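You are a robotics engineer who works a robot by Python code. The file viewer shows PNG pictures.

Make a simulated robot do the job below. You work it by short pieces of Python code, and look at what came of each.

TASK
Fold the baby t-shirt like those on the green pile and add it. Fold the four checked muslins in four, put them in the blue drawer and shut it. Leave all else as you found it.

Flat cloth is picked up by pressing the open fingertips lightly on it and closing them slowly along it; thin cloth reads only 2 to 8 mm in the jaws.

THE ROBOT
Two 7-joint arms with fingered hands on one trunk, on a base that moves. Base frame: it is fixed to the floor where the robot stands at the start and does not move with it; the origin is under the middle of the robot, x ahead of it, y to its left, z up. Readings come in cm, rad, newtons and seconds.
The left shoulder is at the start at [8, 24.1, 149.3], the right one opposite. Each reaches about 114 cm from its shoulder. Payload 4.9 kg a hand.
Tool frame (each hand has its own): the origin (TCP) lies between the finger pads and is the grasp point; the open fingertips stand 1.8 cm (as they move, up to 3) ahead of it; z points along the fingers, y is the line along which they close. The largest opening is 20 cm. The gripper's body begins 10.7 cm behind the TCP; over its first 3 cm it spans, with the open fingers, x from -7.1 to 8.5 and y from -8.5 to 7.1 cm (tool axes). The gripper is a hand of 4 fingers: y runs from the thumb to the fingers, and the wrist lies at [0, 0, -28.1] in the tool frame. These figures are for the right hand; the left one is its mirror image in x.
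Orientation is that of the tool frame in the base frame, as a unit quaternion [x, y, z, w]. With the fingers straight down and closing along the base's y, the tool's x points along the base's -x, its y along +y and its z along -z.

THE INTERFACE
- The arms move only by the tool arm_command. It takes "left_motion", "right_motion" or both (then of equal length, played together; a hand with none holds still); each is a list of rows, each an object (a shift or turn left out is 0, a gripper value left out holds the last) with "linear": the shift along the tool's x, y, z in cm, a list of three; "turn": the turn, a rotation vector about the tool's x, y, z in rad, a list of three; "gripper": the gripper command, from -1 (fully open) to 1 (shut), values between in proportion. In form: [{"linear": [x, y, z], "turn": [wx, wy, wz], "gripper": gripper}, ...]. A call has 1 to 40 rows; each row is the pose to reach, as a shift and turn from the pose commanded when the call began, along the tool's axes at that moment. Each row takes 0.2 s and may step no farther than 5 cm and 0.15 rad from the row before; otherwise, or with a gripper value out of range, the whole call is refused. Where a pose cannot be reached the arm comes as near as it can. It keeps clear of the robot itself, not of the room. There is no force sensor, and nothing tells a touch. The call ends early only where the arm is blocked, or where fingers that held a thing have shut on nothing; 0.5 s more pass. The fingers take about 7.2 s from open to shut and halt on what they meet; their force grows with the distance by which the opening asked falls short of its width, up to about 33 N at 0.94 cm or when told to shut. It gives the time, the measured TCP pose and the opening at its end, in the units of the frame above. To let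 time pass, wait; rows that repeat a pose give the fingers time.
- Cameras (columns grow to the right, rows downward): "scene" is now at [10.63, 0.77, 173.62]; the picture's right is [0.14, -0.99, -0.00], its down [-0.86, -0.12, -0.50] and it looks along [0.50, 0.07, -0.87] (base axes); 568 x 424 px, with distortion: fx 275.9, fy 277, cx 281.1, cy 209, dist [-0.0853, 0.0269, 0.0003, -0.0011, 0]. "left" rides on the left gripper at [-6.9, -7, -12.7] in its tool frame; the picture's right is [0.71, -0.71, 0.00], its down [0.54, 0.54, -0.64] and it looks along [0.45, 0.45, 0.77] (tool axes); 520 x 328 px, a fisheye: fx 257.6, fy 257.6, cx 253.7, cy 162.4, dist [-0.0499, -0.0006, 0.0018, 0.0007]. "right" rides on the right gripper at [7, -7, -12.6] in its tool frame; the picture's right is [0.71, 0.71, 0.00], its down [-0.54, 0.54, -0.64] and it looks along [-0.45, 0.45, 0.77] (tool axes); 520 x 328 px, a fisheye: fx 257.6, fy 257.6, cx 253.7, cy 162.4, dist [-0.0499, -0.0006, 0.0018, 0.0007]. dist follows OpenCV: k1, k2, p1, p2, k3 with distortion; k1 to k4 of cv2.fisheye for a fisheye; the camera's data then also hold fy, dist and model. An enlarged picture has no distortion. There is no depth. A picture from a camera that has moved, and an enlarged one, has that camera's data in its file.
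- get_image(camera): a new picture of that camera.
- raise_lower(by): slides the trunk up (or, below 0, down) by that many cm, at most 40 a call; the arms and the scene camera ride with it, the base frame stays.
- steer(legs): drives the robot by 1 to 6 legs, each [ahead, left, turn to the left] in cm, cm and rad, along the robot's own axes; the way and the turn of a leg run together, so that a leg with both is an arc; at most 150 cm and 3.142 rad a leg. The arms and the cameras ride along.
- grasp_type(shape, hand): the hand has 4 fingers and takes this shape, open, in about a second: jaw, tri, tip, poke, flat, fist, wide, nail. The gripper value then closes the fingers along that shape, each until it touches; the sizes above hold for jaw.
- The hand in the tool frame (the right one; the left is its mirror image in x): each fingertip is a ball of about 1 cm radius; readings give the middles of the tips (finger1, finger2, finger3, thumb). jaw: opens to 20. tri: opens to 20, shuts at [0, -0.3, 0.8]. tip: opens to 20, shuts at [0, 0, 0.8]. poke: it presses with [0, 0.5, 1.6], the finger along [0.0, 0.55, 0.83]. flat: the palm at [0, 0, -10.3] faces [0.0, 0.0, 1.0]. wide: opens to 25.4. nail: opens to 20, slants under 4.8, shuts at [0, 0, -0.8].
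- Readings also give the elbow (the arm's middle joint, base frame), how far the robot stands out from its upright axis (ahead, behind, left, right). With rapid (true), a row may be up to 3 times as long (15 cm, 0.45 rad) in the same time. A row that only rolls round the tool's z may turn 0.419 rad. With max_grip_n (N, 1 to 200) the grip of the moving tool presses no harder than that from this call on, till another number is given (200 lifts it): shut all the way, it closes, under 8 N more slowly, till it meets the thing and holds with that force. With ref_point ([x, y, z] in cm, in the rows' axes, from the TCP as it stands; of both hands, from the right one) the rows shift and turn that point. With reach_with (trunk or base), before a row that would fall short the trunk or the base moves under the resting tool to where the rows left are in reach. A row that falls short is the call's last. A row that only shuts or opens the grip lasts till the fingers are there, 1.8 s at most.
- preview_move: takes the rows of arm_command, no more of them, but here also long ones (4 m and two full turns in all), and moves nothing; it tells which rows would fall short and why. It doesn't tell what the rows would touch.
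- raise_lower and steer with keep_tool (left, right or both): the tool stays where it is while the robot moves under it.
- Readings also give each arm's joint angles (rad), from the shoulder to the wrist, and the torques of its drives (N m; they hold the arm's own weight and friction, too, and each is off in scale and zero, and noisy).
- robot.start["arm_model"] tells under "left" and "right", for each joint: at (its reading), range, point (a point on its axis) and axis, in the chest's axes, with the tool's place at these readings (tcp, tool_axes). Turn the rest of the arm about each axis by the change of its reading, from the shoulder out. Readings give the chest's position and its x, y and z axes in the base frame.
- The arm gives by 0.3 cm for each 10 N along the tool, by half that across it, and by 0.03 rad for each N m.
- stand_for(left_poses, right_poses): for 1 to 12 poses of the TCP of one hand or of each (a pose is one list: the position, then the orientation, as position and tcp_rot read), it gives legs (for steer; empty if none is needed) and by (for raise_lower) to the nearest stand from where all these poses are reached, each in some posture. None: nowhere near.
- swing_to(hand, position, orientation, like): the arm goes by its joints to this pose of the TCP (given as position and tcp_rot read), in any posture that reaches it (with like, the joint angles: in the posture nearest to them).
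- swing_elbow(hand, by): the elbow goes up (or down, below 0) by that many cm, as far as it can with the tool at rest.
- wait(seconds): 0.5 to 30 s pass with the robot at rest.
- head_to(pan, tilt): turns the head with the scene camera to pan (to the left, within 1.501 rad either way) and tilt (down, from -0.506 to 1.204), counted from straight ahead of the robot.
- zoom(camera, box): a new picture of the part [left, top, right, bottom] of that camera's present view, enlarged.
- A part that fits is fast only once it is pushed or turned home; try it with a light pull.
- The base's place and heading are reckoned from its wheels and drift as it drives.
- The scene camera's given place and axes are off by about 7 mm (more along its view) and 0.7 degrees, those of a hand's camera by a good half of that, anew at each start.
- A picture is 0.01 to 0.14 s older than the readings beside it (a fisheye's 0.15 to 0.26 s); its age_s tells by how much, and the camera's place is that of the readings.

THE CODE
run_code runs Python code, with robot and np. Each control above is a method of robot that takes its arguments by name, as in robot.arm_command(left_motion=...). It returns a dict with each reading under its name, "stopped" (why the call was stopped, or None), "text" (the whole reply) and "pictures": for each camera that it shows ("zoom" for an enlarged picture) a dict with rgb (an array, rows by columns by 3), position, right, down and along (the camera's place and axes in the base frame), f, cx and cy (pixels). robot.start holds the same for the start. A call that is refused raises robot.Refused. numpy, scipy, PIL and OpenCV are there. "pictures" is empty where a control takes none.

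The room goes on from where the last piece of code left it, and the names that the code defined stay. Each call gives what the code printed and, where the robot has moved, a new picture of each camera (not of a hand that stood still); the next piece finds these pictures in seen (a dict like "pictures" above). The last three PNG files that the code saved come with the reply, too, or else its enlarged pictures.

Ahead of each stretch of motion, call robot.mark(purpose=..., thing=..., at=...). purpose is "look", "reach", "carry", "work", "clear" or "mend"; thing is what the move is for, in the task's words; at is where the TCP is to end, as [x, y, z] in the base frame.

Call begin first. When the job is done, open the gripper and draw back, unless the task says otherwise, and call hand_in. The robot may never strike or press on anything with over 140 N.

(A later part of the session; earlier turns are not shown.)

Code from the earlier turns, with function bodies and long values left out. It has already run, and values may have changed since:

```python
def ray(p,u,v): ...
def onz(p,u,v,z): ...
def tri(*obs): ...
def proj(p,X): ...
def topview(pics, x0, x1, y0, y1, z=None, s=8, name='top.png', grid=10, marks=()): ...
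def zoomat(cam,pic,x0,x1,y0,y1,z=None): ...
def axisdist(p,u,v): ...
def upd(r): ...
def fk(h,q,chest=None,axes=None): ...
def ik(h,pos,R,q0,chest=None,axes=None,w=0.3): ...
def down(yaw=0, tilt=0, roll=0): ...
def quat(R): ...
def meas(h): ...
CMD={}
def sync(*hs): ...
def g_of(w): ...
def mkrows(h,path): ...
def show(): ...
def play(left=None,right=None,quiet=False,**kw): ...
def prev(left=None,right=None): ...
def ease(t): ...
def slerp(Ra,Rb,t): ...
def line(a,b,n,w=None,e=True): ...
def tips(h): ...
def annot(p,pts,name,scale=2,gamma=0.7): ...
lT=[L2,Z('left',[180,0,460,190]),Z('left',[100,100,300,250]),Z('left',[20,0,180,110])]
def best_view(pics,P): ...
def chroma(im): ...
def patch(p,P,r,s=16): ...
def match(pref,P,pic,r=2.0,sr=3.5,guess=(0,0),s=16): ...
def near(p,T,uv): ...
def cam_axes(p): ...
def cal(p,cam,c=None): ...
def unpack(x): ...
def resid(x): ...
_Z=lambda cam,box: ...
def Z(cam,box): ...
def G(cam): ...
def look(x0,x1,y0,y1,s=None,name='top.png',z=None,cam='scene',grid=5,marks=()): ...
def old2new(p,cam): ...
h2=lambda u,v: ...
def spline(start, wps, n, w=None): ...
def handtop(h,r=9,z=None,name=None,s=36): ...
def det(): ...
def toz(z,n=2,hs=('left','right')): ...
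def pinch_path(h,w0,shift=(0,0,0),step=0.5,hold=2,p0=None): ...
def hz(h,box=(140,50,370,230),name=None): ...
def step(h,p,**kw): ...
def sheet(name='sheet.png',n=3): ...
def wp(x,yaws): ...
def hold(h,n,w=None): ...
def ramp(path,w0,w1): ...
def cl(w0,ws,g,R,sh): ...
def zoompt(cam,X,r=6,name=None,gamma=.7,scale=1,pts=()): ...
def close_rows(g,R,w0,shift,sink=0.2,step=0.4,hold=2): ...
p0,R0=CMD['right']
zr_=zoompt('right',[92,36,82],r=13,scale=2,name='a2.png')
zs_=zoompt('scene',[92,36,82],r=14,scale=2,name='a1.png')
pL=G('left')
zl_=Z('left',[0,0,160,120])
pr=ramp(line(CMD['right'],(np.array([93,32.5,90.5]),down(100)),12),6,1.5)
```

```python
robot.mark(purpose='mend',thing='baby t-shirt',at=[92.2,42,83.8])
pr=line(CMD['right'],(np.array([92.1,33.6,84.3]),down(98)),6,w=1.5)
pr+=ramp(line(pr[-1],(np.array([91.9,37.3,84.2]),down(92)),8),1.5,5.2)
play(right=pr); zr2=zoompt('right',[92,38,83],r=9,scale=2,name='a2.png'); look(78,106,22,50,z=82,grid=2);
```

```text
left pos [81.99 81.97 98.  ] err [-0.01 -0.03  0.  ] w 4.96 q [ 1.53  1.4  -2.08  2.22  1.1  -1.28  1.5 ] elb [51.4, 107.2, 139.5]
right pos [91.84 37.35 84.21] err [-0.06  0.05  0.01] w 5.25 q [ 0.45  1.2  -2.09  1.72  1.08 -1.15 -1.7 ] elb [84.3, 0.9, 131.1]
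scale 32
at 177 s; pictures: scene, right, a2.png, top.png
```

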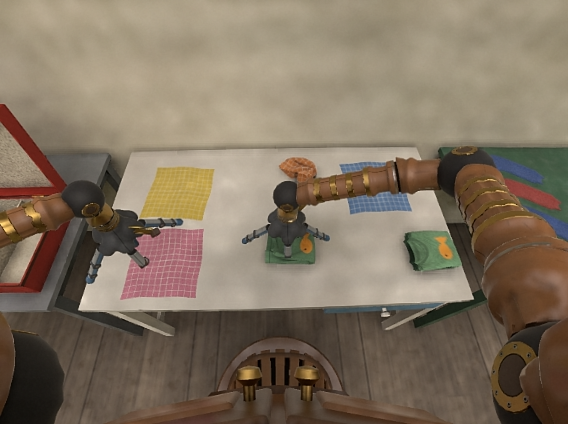

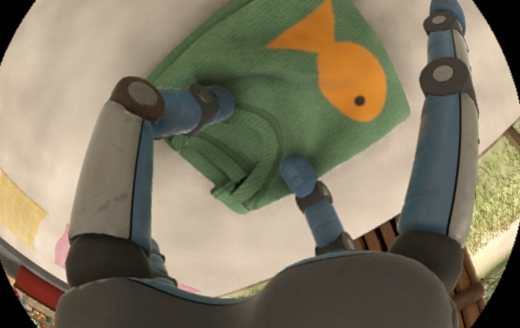

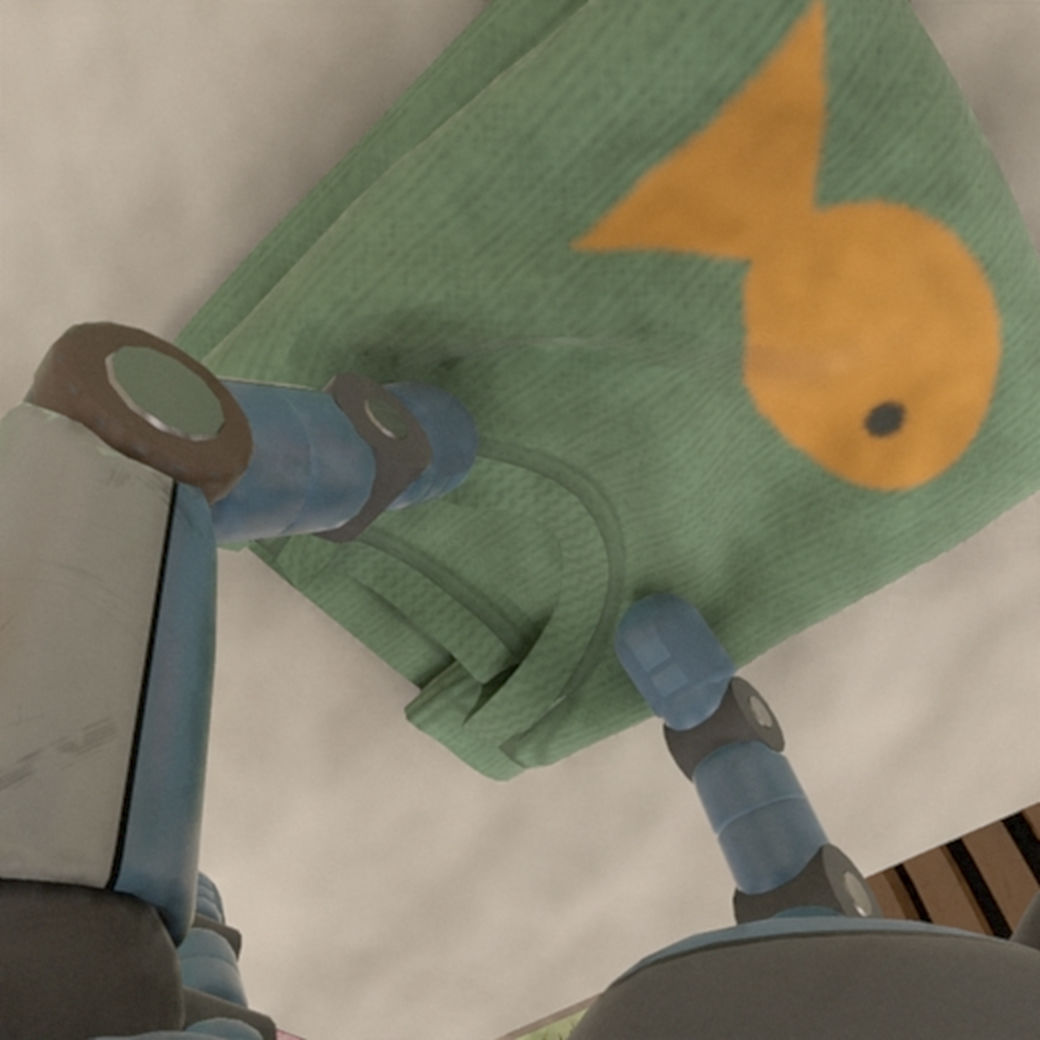

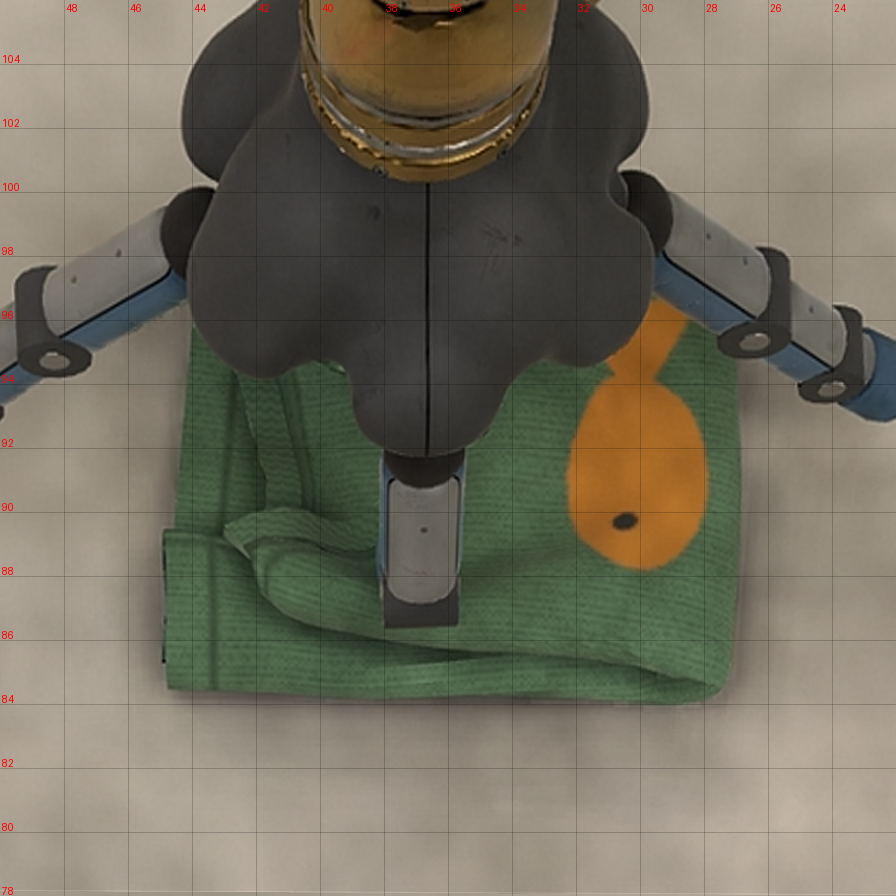

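```python
pr=ramp(line(CMD['right'],(np.array([91.8,43.2,83.45]),down(88)),10),5.2,9.0)
play(right=pr,quiet=True)
robot.mark(purpose='reach',thing='baby t-shirt',at=[92,20,92])
pr=ramp(spline(CMD['right'],[(np.array([91.8,43.4,88]),down(88)),(np.array([92.5,34,92.5]),down(60)),(np.array([92.5,19,92.]),down(5))],20),9,5.5)
play(right=pr); look(78,106,22,50,z=82,grid=2); zr_=zoompt('right',[92,36,82],r=12,scale=2,name='a2.png'); zs_=zoompt('scene',[92,36,82],r=14,scale=2,name='a1.png')
```

```text
left pos [81.98 81.93 98.02] err [-0.02 -0.07  0.02] w 4.96 q [ 1.53  1.4  -2.08  2.21  1.11 -1.28  1.49] elb [51.4, 107.2, 139.5]
right pos [92.41 18.98 91.9 ] err [-0.09 -0.02 -0.1 ] w 5.44 q [ 0.98  1.15 -1.98  1.97  1.02 -1.39 -0.54] elb [71.3, -15.8, 129.5]
scale 32
at 184 s; pictures: scene, right, top.png, a2.png, a1.png
```

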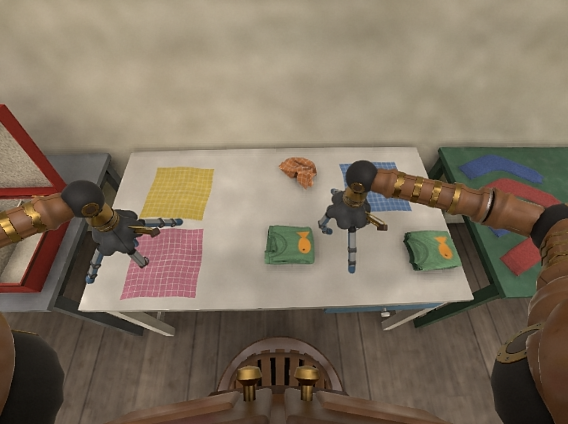

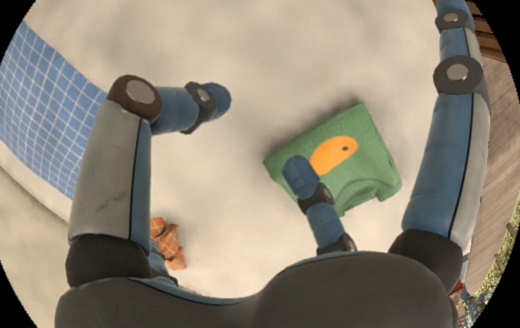

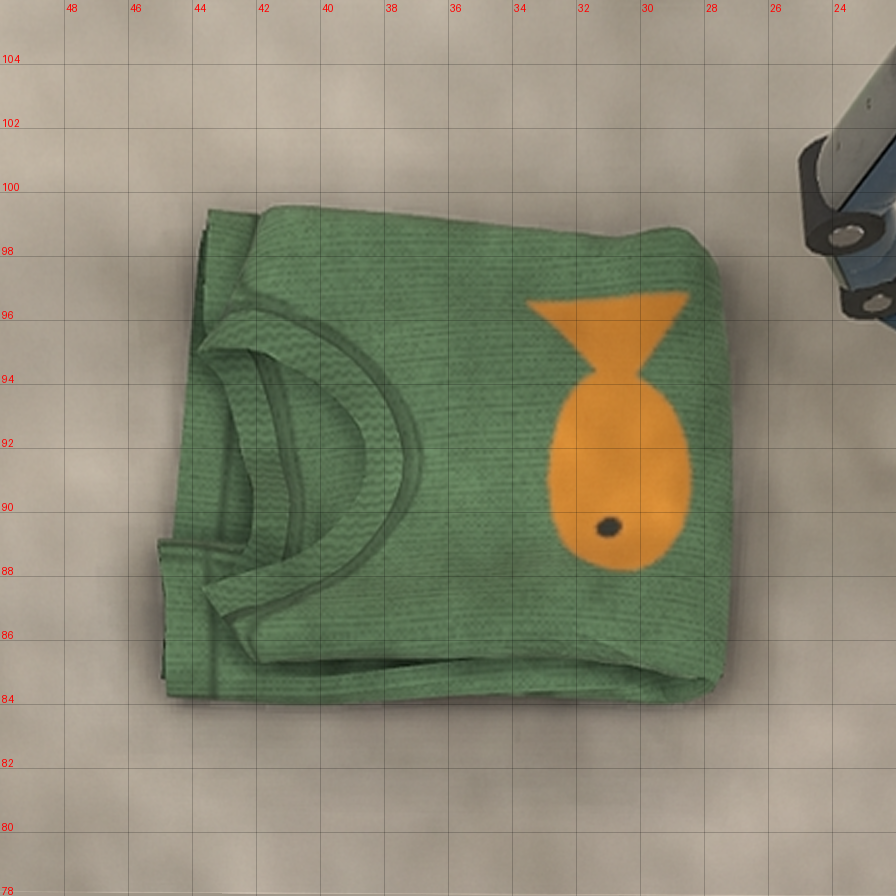

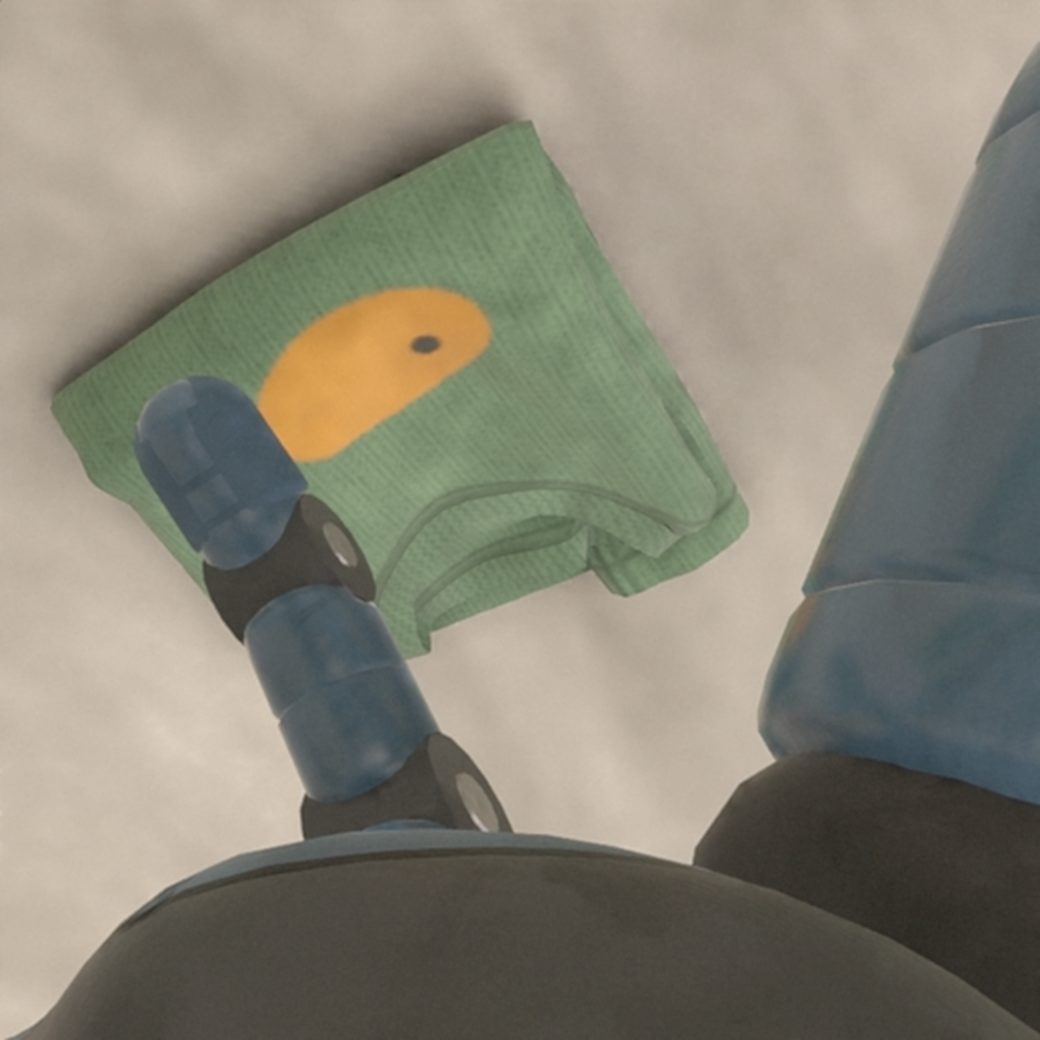

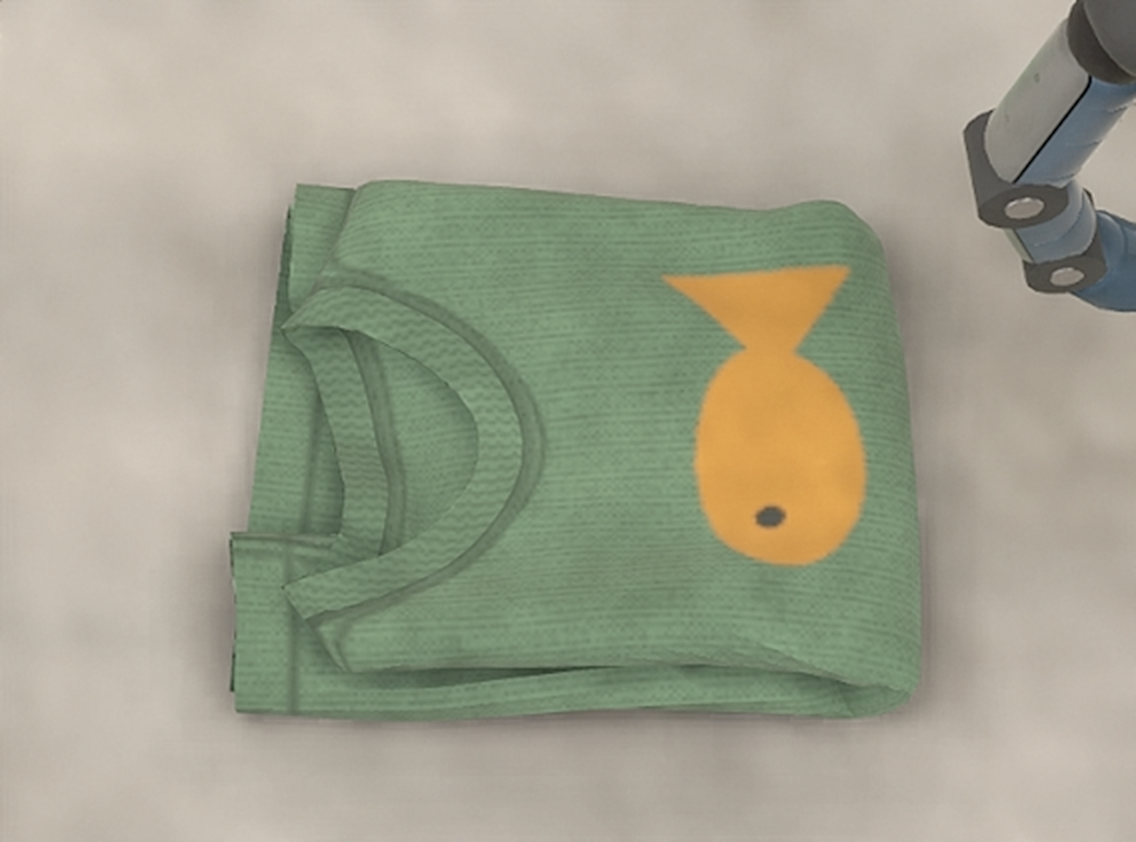

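```python
print(tri((zs_,*h2(770,516)),(zr_,*h2(425,344))), tri((zs_,*h2(285,588)),(zr_,*h2(657,557))))
gR=np.array([91.4,28.4,82.3]); RR=down(0,0,-10)
robot.mark(purpose='reach',thing='baby t-shirt',at=gR.tolist())
p=ramp(spline(CMD['right'],[(gR+[0,-0.5,4.5],RR),(gR,RR)],12),5.5,3.8)
ims=[]; step('right',p,max_grip_n=12)
c=close_rows(gR,RR,3.8,[0,1.5,0],sink=0.3,hold=3)
step('right',c); sheet(n=2)
```

```text
(array([89.31, 30.98, 82.39]), [0.07, 0.07]) (array([87.66, 43.58, 81.8 ]), [0.03, 0.03])
z 82.30 w 3.74 [-0.02  2.53  0.68] [ 0.02 -2.63  0.69] [14.36  0.01 -1.08]
z 81.98 w 2.48 [0.03 0.98 0.12] [-0.03 -1.43  0.26] [12.58  0.04  0.23]
at 189 s; pictures: scene, right, sheet.png
```

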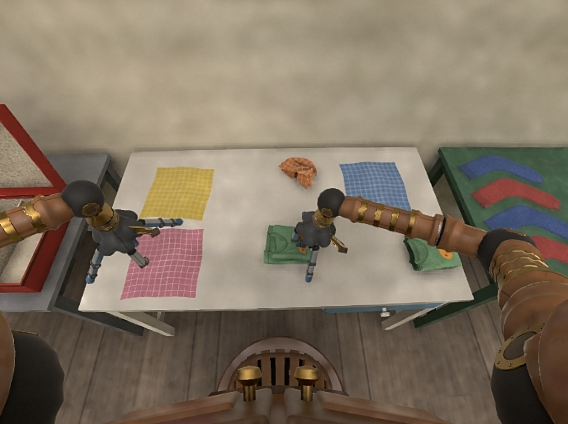

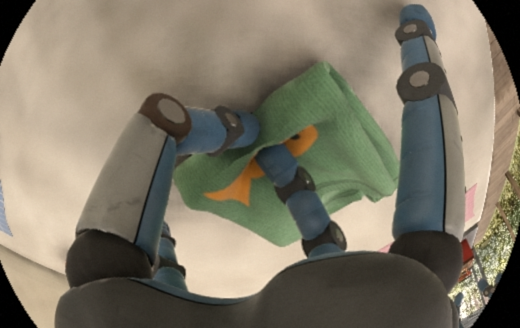

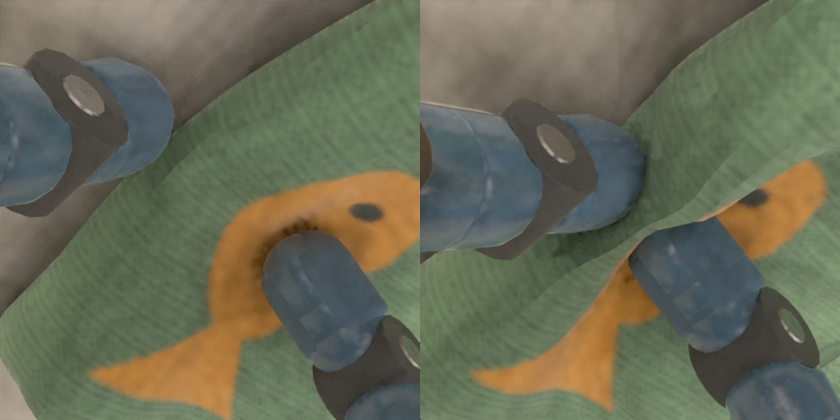

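```python
robot.mark(purpose='carry',thing='baby t-shirt',at=[88.6,-22.5,86.8])
pr=spline(CMD['right'],[(np.array([91.0,25,86.5]),down(0,0,-14)),(np.array([89.5,14,90.5]),down(1,0,-20)),(np.array([88,2,92.]),down(3,0,-22))],16)
play(right=pr); zs_=zoompt('scene',[88,5,84],r=22,scale=2,name='a1.png'); hz('right',box=(160,40,440,260));
```

```text
left pos [81.98 81.85 98.07] err [-0.02 -0.15  0.07] w 4.96 q [ 1.53  1.4  -2.08  2.21  1.11 -1.28  1.49] elb [51.5, 107.2, 139.5]
right pos [87.97  1.91 91.95] err [-0.03 -0.09 -0.05] w 2.18 q [ 1.49  1.21 -2.02  1.87  1.45 -1.12 -1.23] elb [52.7, -25.3, 131.8]
at 192 s; pictures: scene, right, a1.png, right.png
```

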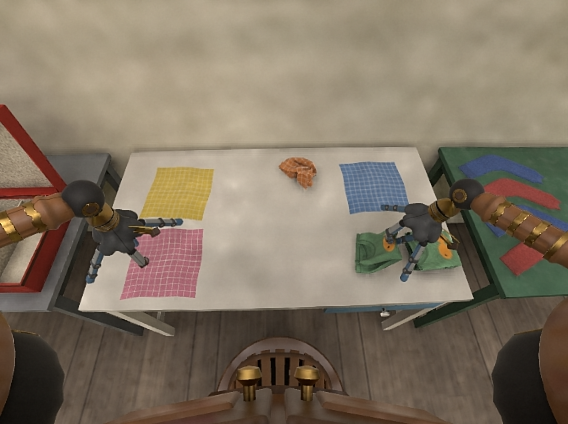

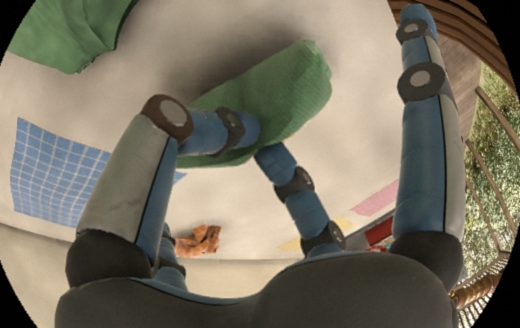

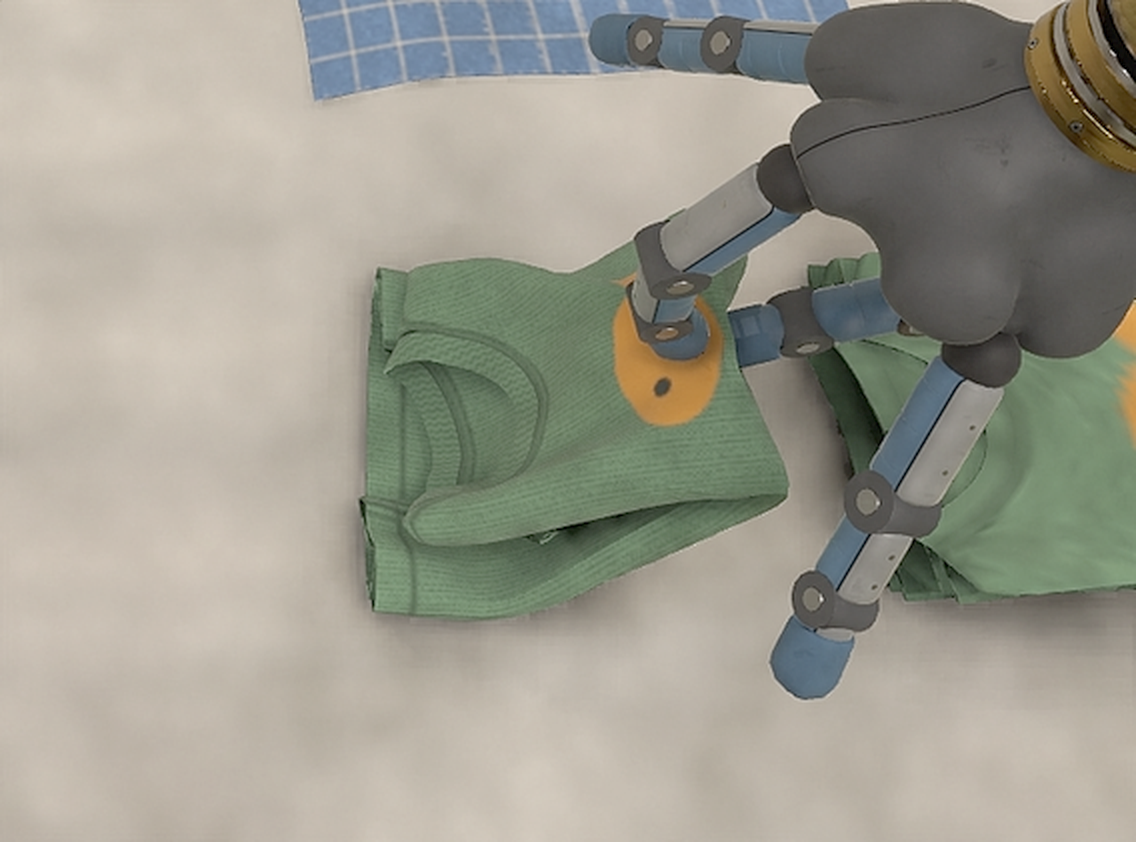

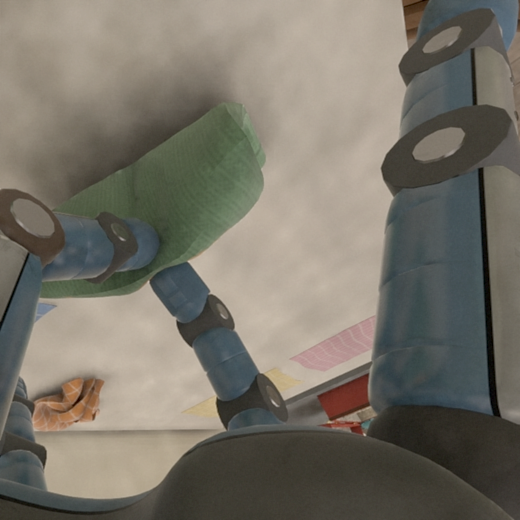

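```python
pr=spline(CMD['right'],[(np.array([87.8,-4,96.]),down(3,0,-22)),(np.array([88.0,-11,96.]),down(3,0,-25)),(np.array([88.4,-19.5,90.0]),down(4,0,-30))],16)
r=prev(right=pr)
if 'every row' in r['text']:
    play(right=pr); zs_=zoompt('scene',[88,-14,84],r=18,scale=2,name='a1.png'); look(76,102,-32,0,z=85,grid=2)
```

```text
every row is in reach
right fingertips at the last pose, as now bent (base frame): [[75.8, -20.3, 89.7], [88.3, -18.7, 90.2], [101.2, -18.6, 89.9], [88.4, -20.5, 88.9]]
left pos [81.99 81.8  98.09] err [-0.01 -0.2   0.09] w 4.96 q [ 1.53  1.4  -2.08  2.21  1.11 -1.28  1.49] elb [51.5, 107.2, 139.5]
right pos [ 88.4  -19.55  89.87] err [ 0.   -0.05 -0.13] w 1.92 q [ 1.51  1.18 -1.88  1.28  1.79 -1.32 -1.93] elb [52.0, -25.1, 131.2]
scale 34
at 197 s; pictures: scene, right, a1.png, top.png
```

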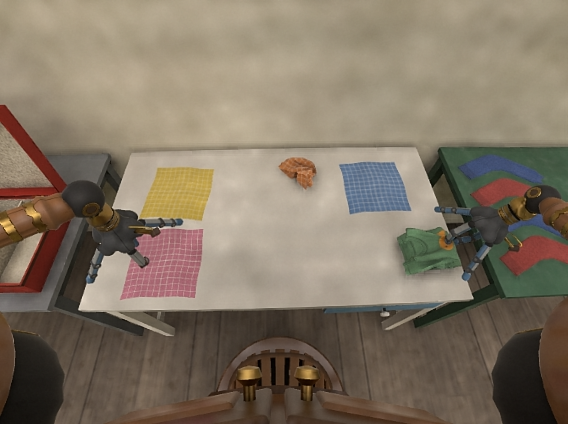

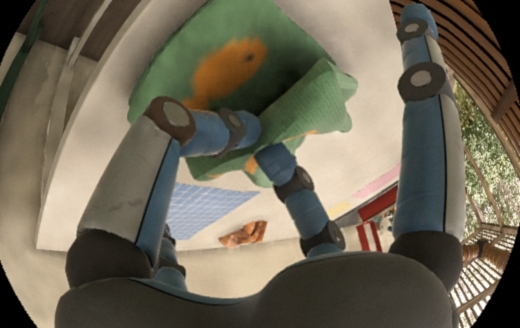

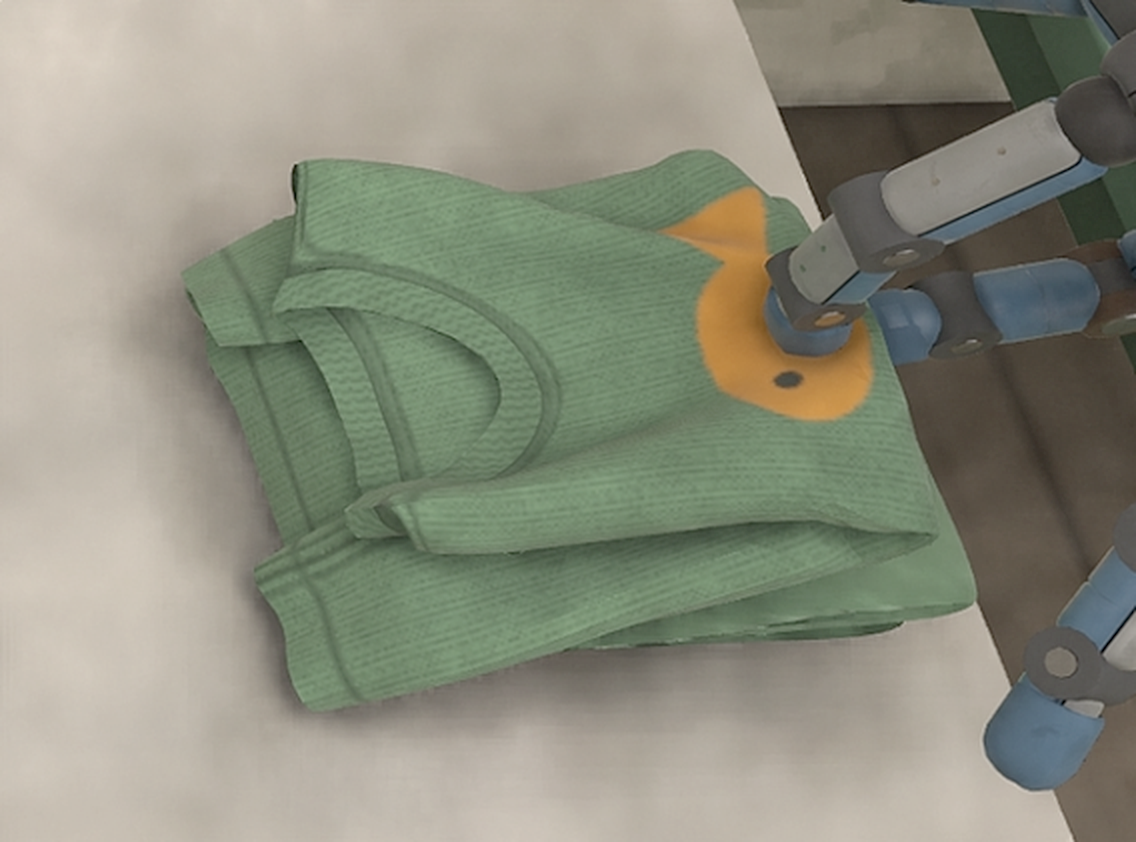

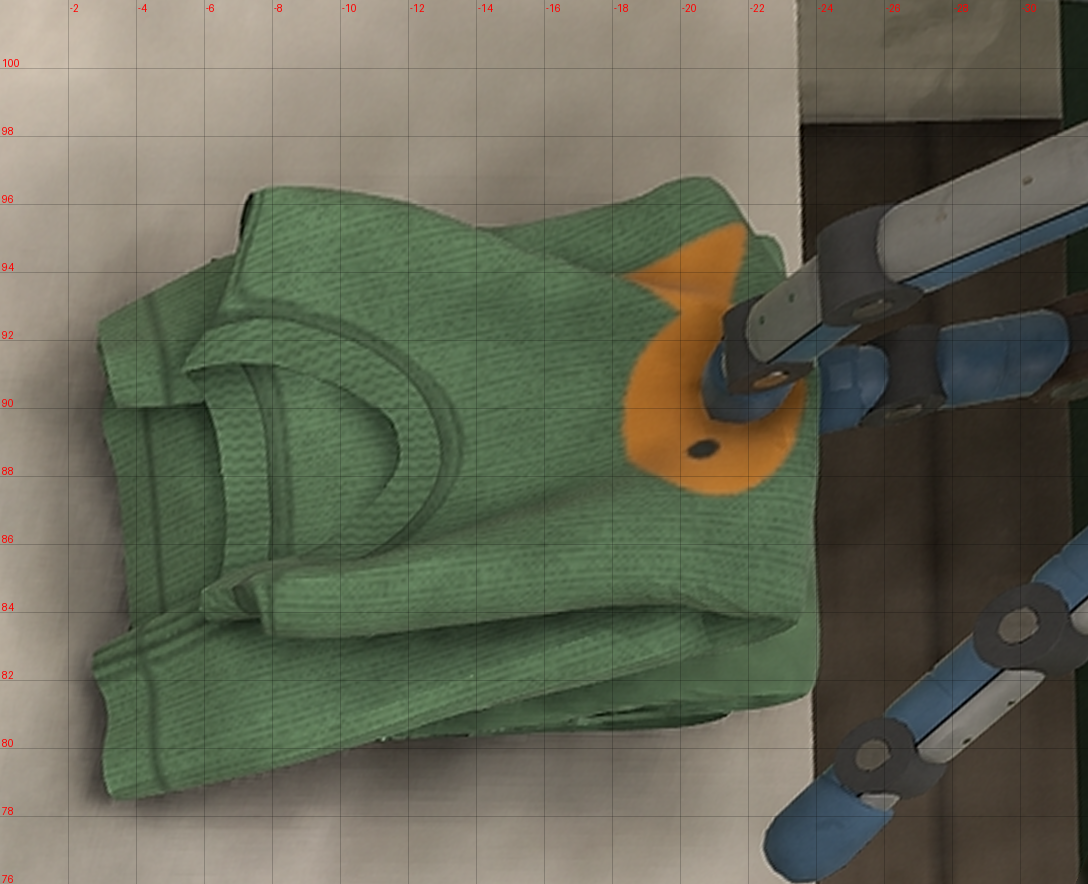

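```python
pr=line(CMD['right'],(np.array([88.6,-23.4,86.7]),down(4,0,-35)),7)
play(right=pr,quiet=True); p0,R0=CMD['right']
robot.mark(purpose='clear',thing='baby t-shirt',at=[90,-27,94])
pr=[(p0+[0,-0.2,0],R0,2.6),(p0+[0,-0.5,0.1],R0,3.2),(p0+[0,-0.9,0.4],R0,3.8),(p0+[0,-1.4,1.2],R0,4.3)]
pr+=spline(pr[-1],[(np.array([89,-26.5,91.5]),down(10,0,-24)),(np.array([91,-27,95.]),down(45,0,-8))],9,w=4.5)
play(right=pr); zs_=zoompt('scene',[88,-16,85],r=15,scale=2,name='a1.png'); zr_=zoompt('right',[88,-16,85],r=12,scale=2,name='a2.png'); look(76,102,-32,0,z=85.5,grid=2);
```

```text
left pos [81.98 81.8  98.1 ] err [-0.02 -0.2   0.1 ] w 4.96 q [ 1.53  1.4  -2.08  2.21  1.11 -1.28  1.49] elb [51.5, 107.2, 139.5]
right pos [ 91.04 -27.06  94.87] err [ 0.04 -0.06 -0.13] w 4.55 q [ 1.44  1.38 -1.94  1.41  1.54 -1.27 -2.36] elb [55.4, -27.2, 139.2]
scale 34
at 202 s; pictures: scene, right, a1.png, a2.png, top.png
```

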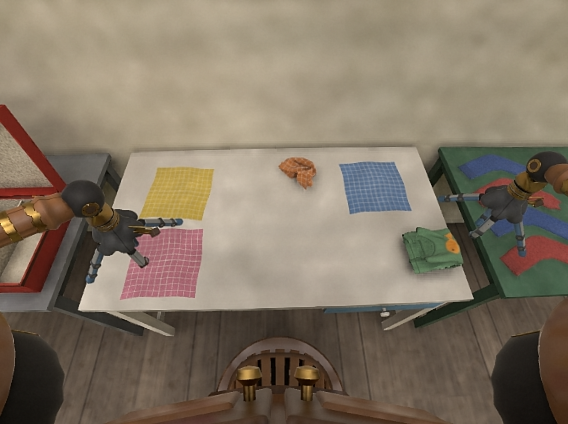

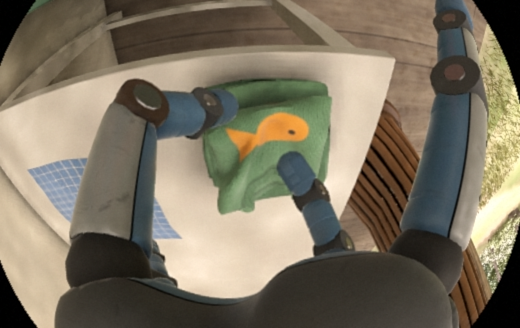

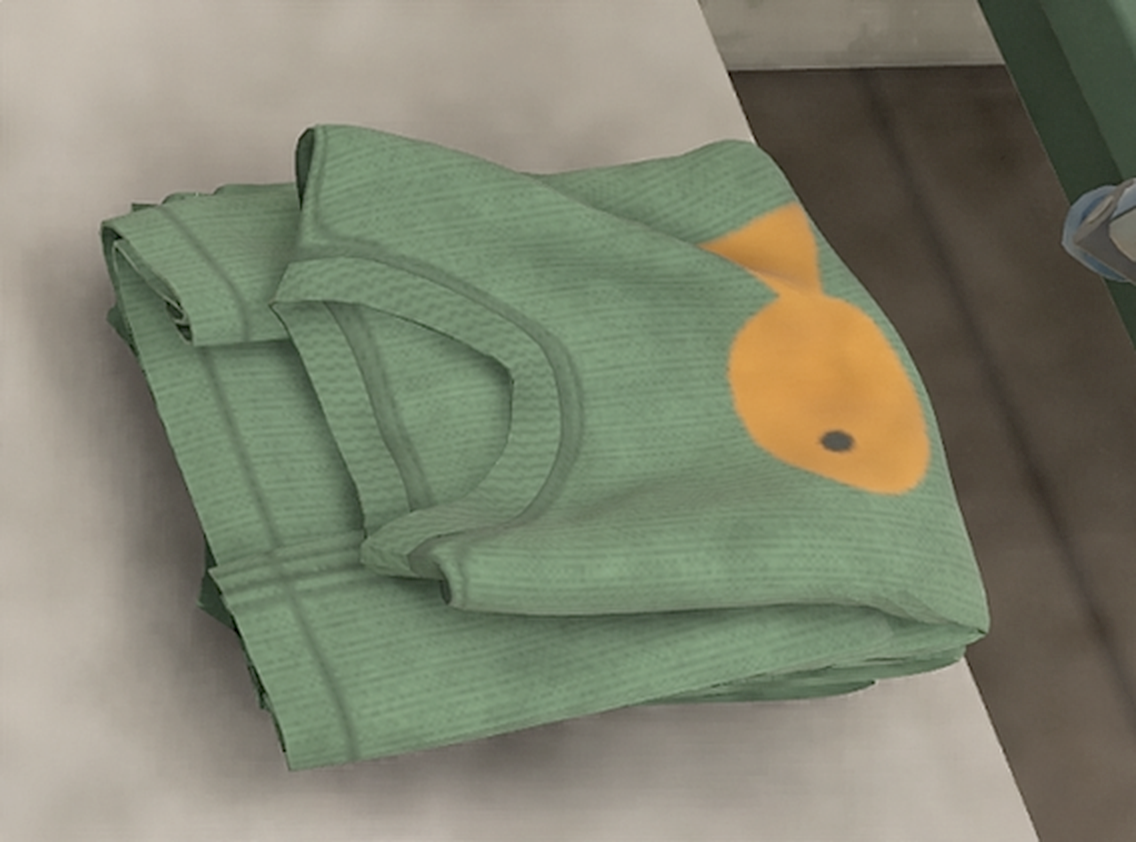

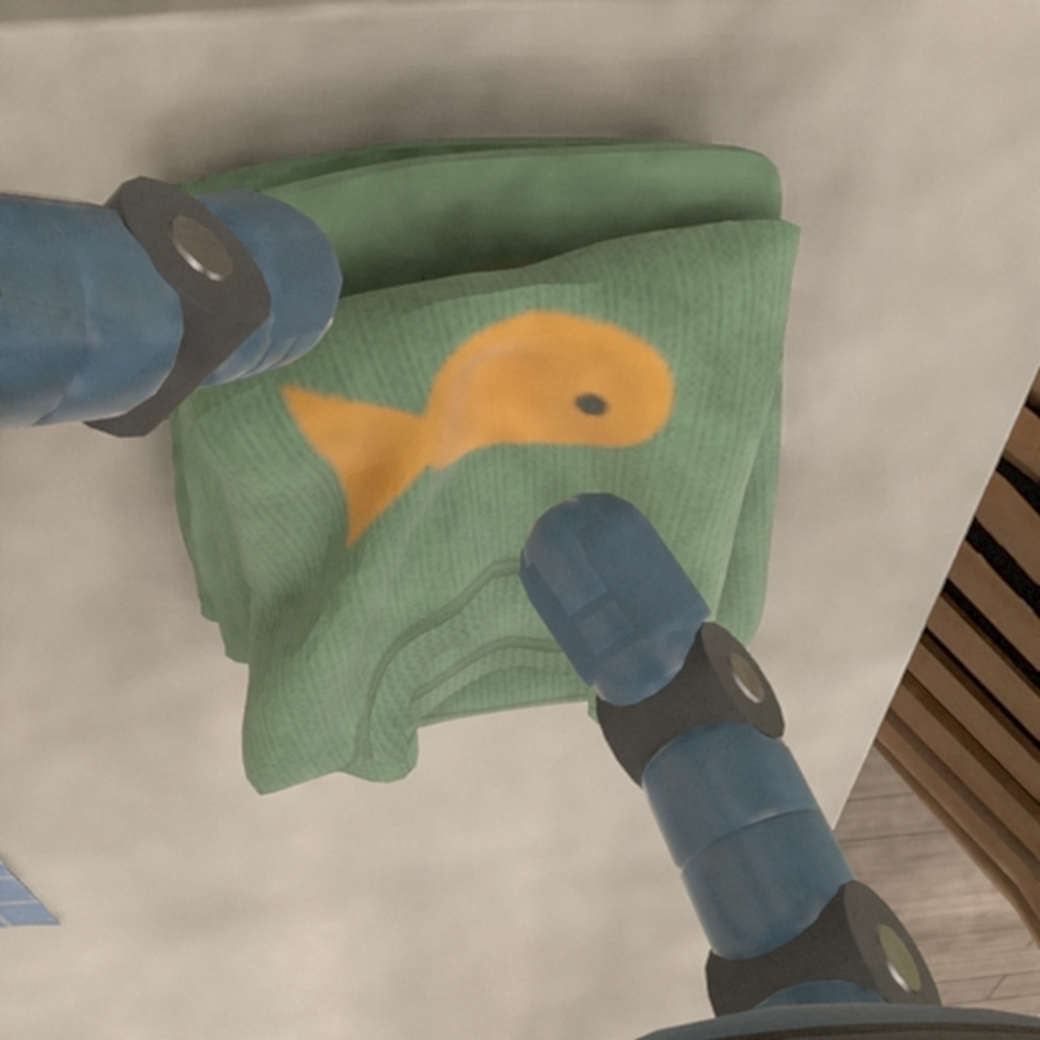

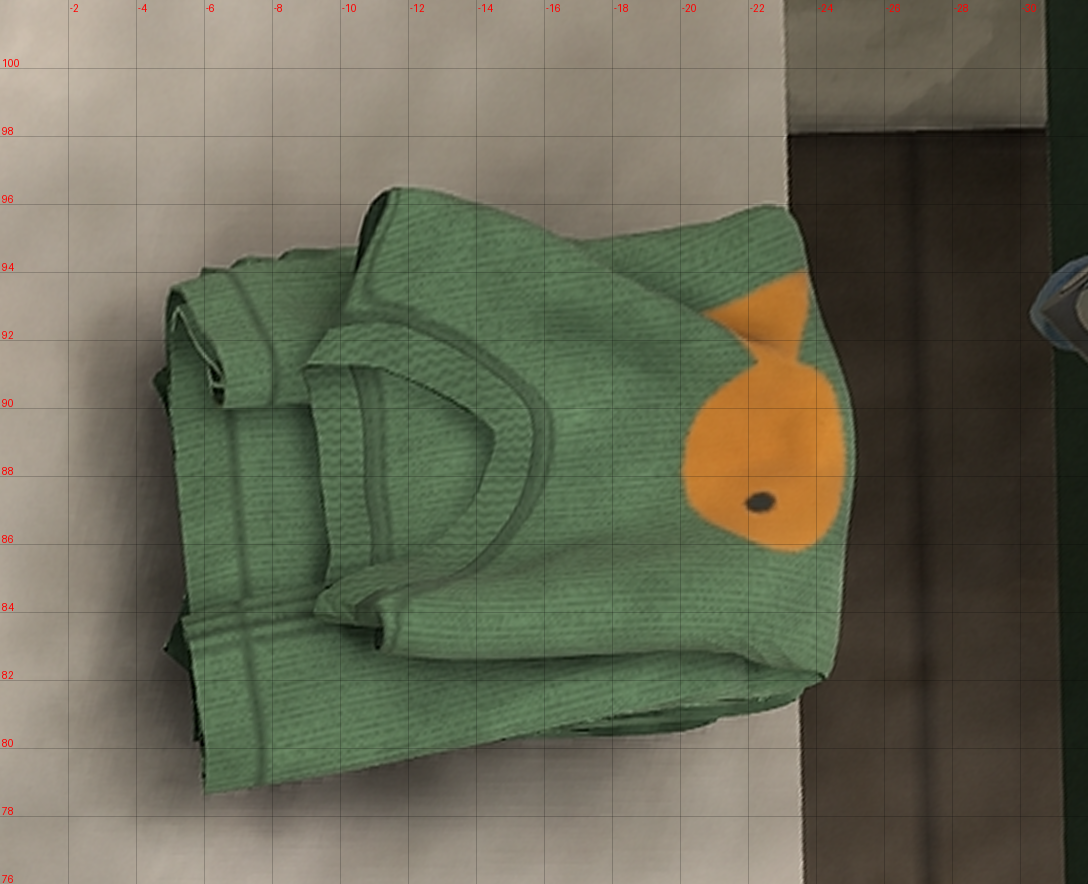

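```python
for n,a,b in [('eye',(836,440),(591,404)),('tail corner',(803,205),(283,386)),('tail corner2',(700,248),(349,546)),('far corner',(318,126),(262,793)),('far neck',(274,305),(405,778)),('fold near corner',(987,632),(798,230)),('hem near flap',(212,570),(590,712)),('neckline',(562,410),(490,570))]:
    print(n,tri((zs_,*h2(*a)),(zr_,*h2(*b))))
```

```text
eye (array([ 86.64, -21.45,  86.83]), [0.03, 0.03])
tail corner (array([ 93.17, -22.69,  87.1 ]), [0.02, 0.02])
tail corner2 (array([ 91.78, -18.95,  87.99]), [0.28, 0.28])
far corner (array([94.77, -9.88, 88.44]), [0.06, 0.06])
far neck (array([90.54, -8.09, 87.09]), [0.16, 0.16])
fold near corner (array([ 82.18, -24.52,  85.25]), [0.01, 0.01])
hem near flap (array([84.35, -6.2 , 84.05]), [0.04, 0.04])
neckline (array([ 88.17, -15.38,  85.78]), [0.19, 0.19])
at 202 s; pictures: none, as the robot has not moved
```

```python
robot.mark(purpose='work',thing='baby t-shirt',at=[88,-7.5,87.2])
pr=spline(CMD['right'],[(np.array([89,-21,92.5]),down(80)),(np.array([88.2,-17.5,88.4]),down(92))],10,w=4.5)
pr+=ramp(spline(pr[-1],[(np.array([88.1,-13,87.7]),down(92)),(np.array([87.9,-7.6,87.05]),down(92))],14),4.5,9.8)
play(right=pr,quiet=True)
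robot.mark(purpose='clear',thing='baby t-shirt',at=[96,6,96])
pr=spline(CMD['right'],[(np.array([88,-7,91.5]),down(92)),(np.array([96,4,97]),down(150-90))],12,w=9.8)
play(right=pr); zs_=zoompt('scene',[88,-16,85],r=15,scale=2,name='a1.png');  look(76,102,-32,0,z=85.5,grid=2);
```

```text
left pos [81.98 81.89 98.06] err [-0.02 -0.11  0.06] w 4.96 q [ 1.53  1.4  -2.08  2.21  1.1  -1.28  1.49] elb [51.4, 107.2, 139.6]
right pos [95.98  3.93 96.9 ] err [-0.02 -0.07 -0.1 ] w 9.84 q [ 1.2   1.26 -1.89  1.91  1.16 -1.38 -1.82] elb [64.7, -22.4, 134.3]
scale 34
at 211 s; pictures: scene, right, a1.png, top.png
```

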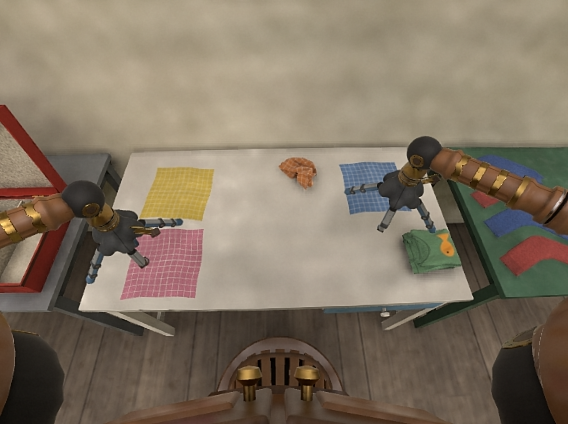

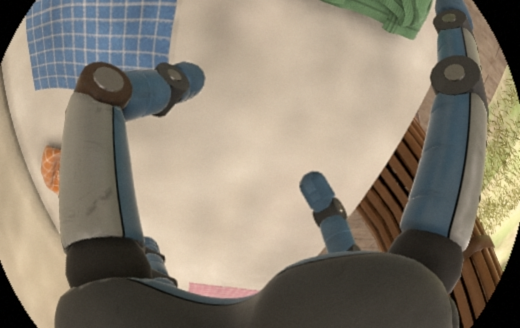

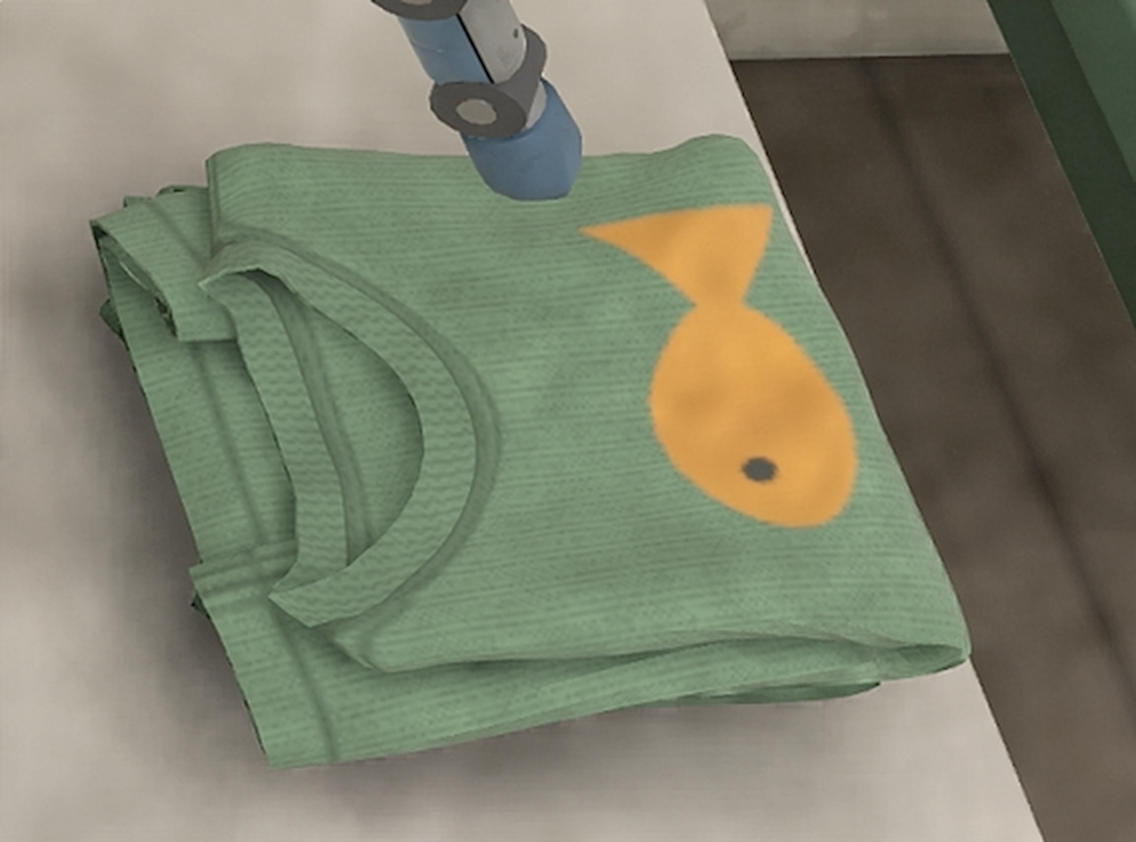

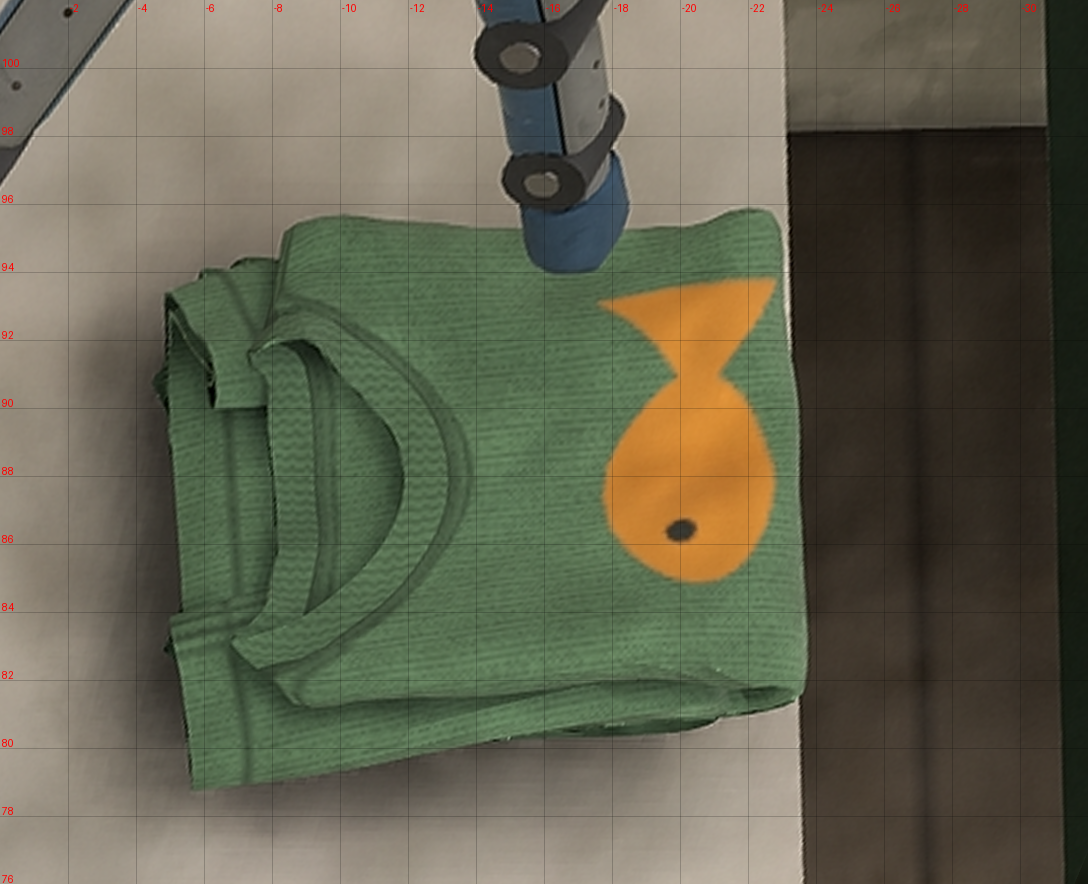

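```python
zo=zoompt('scene',[126,32,82],r=13,scale=2,name='a1.png')
zo_r=zoompt('right',[126,32,82],r=12,scale=2,name='a2.png')
# older views of the same heap, from other sides
annot(cal(lT[3],'left'),[],'a3.png',scale=2)
```

```text
at 211 s; pictures: a1.png, a2.png, a3.png
```

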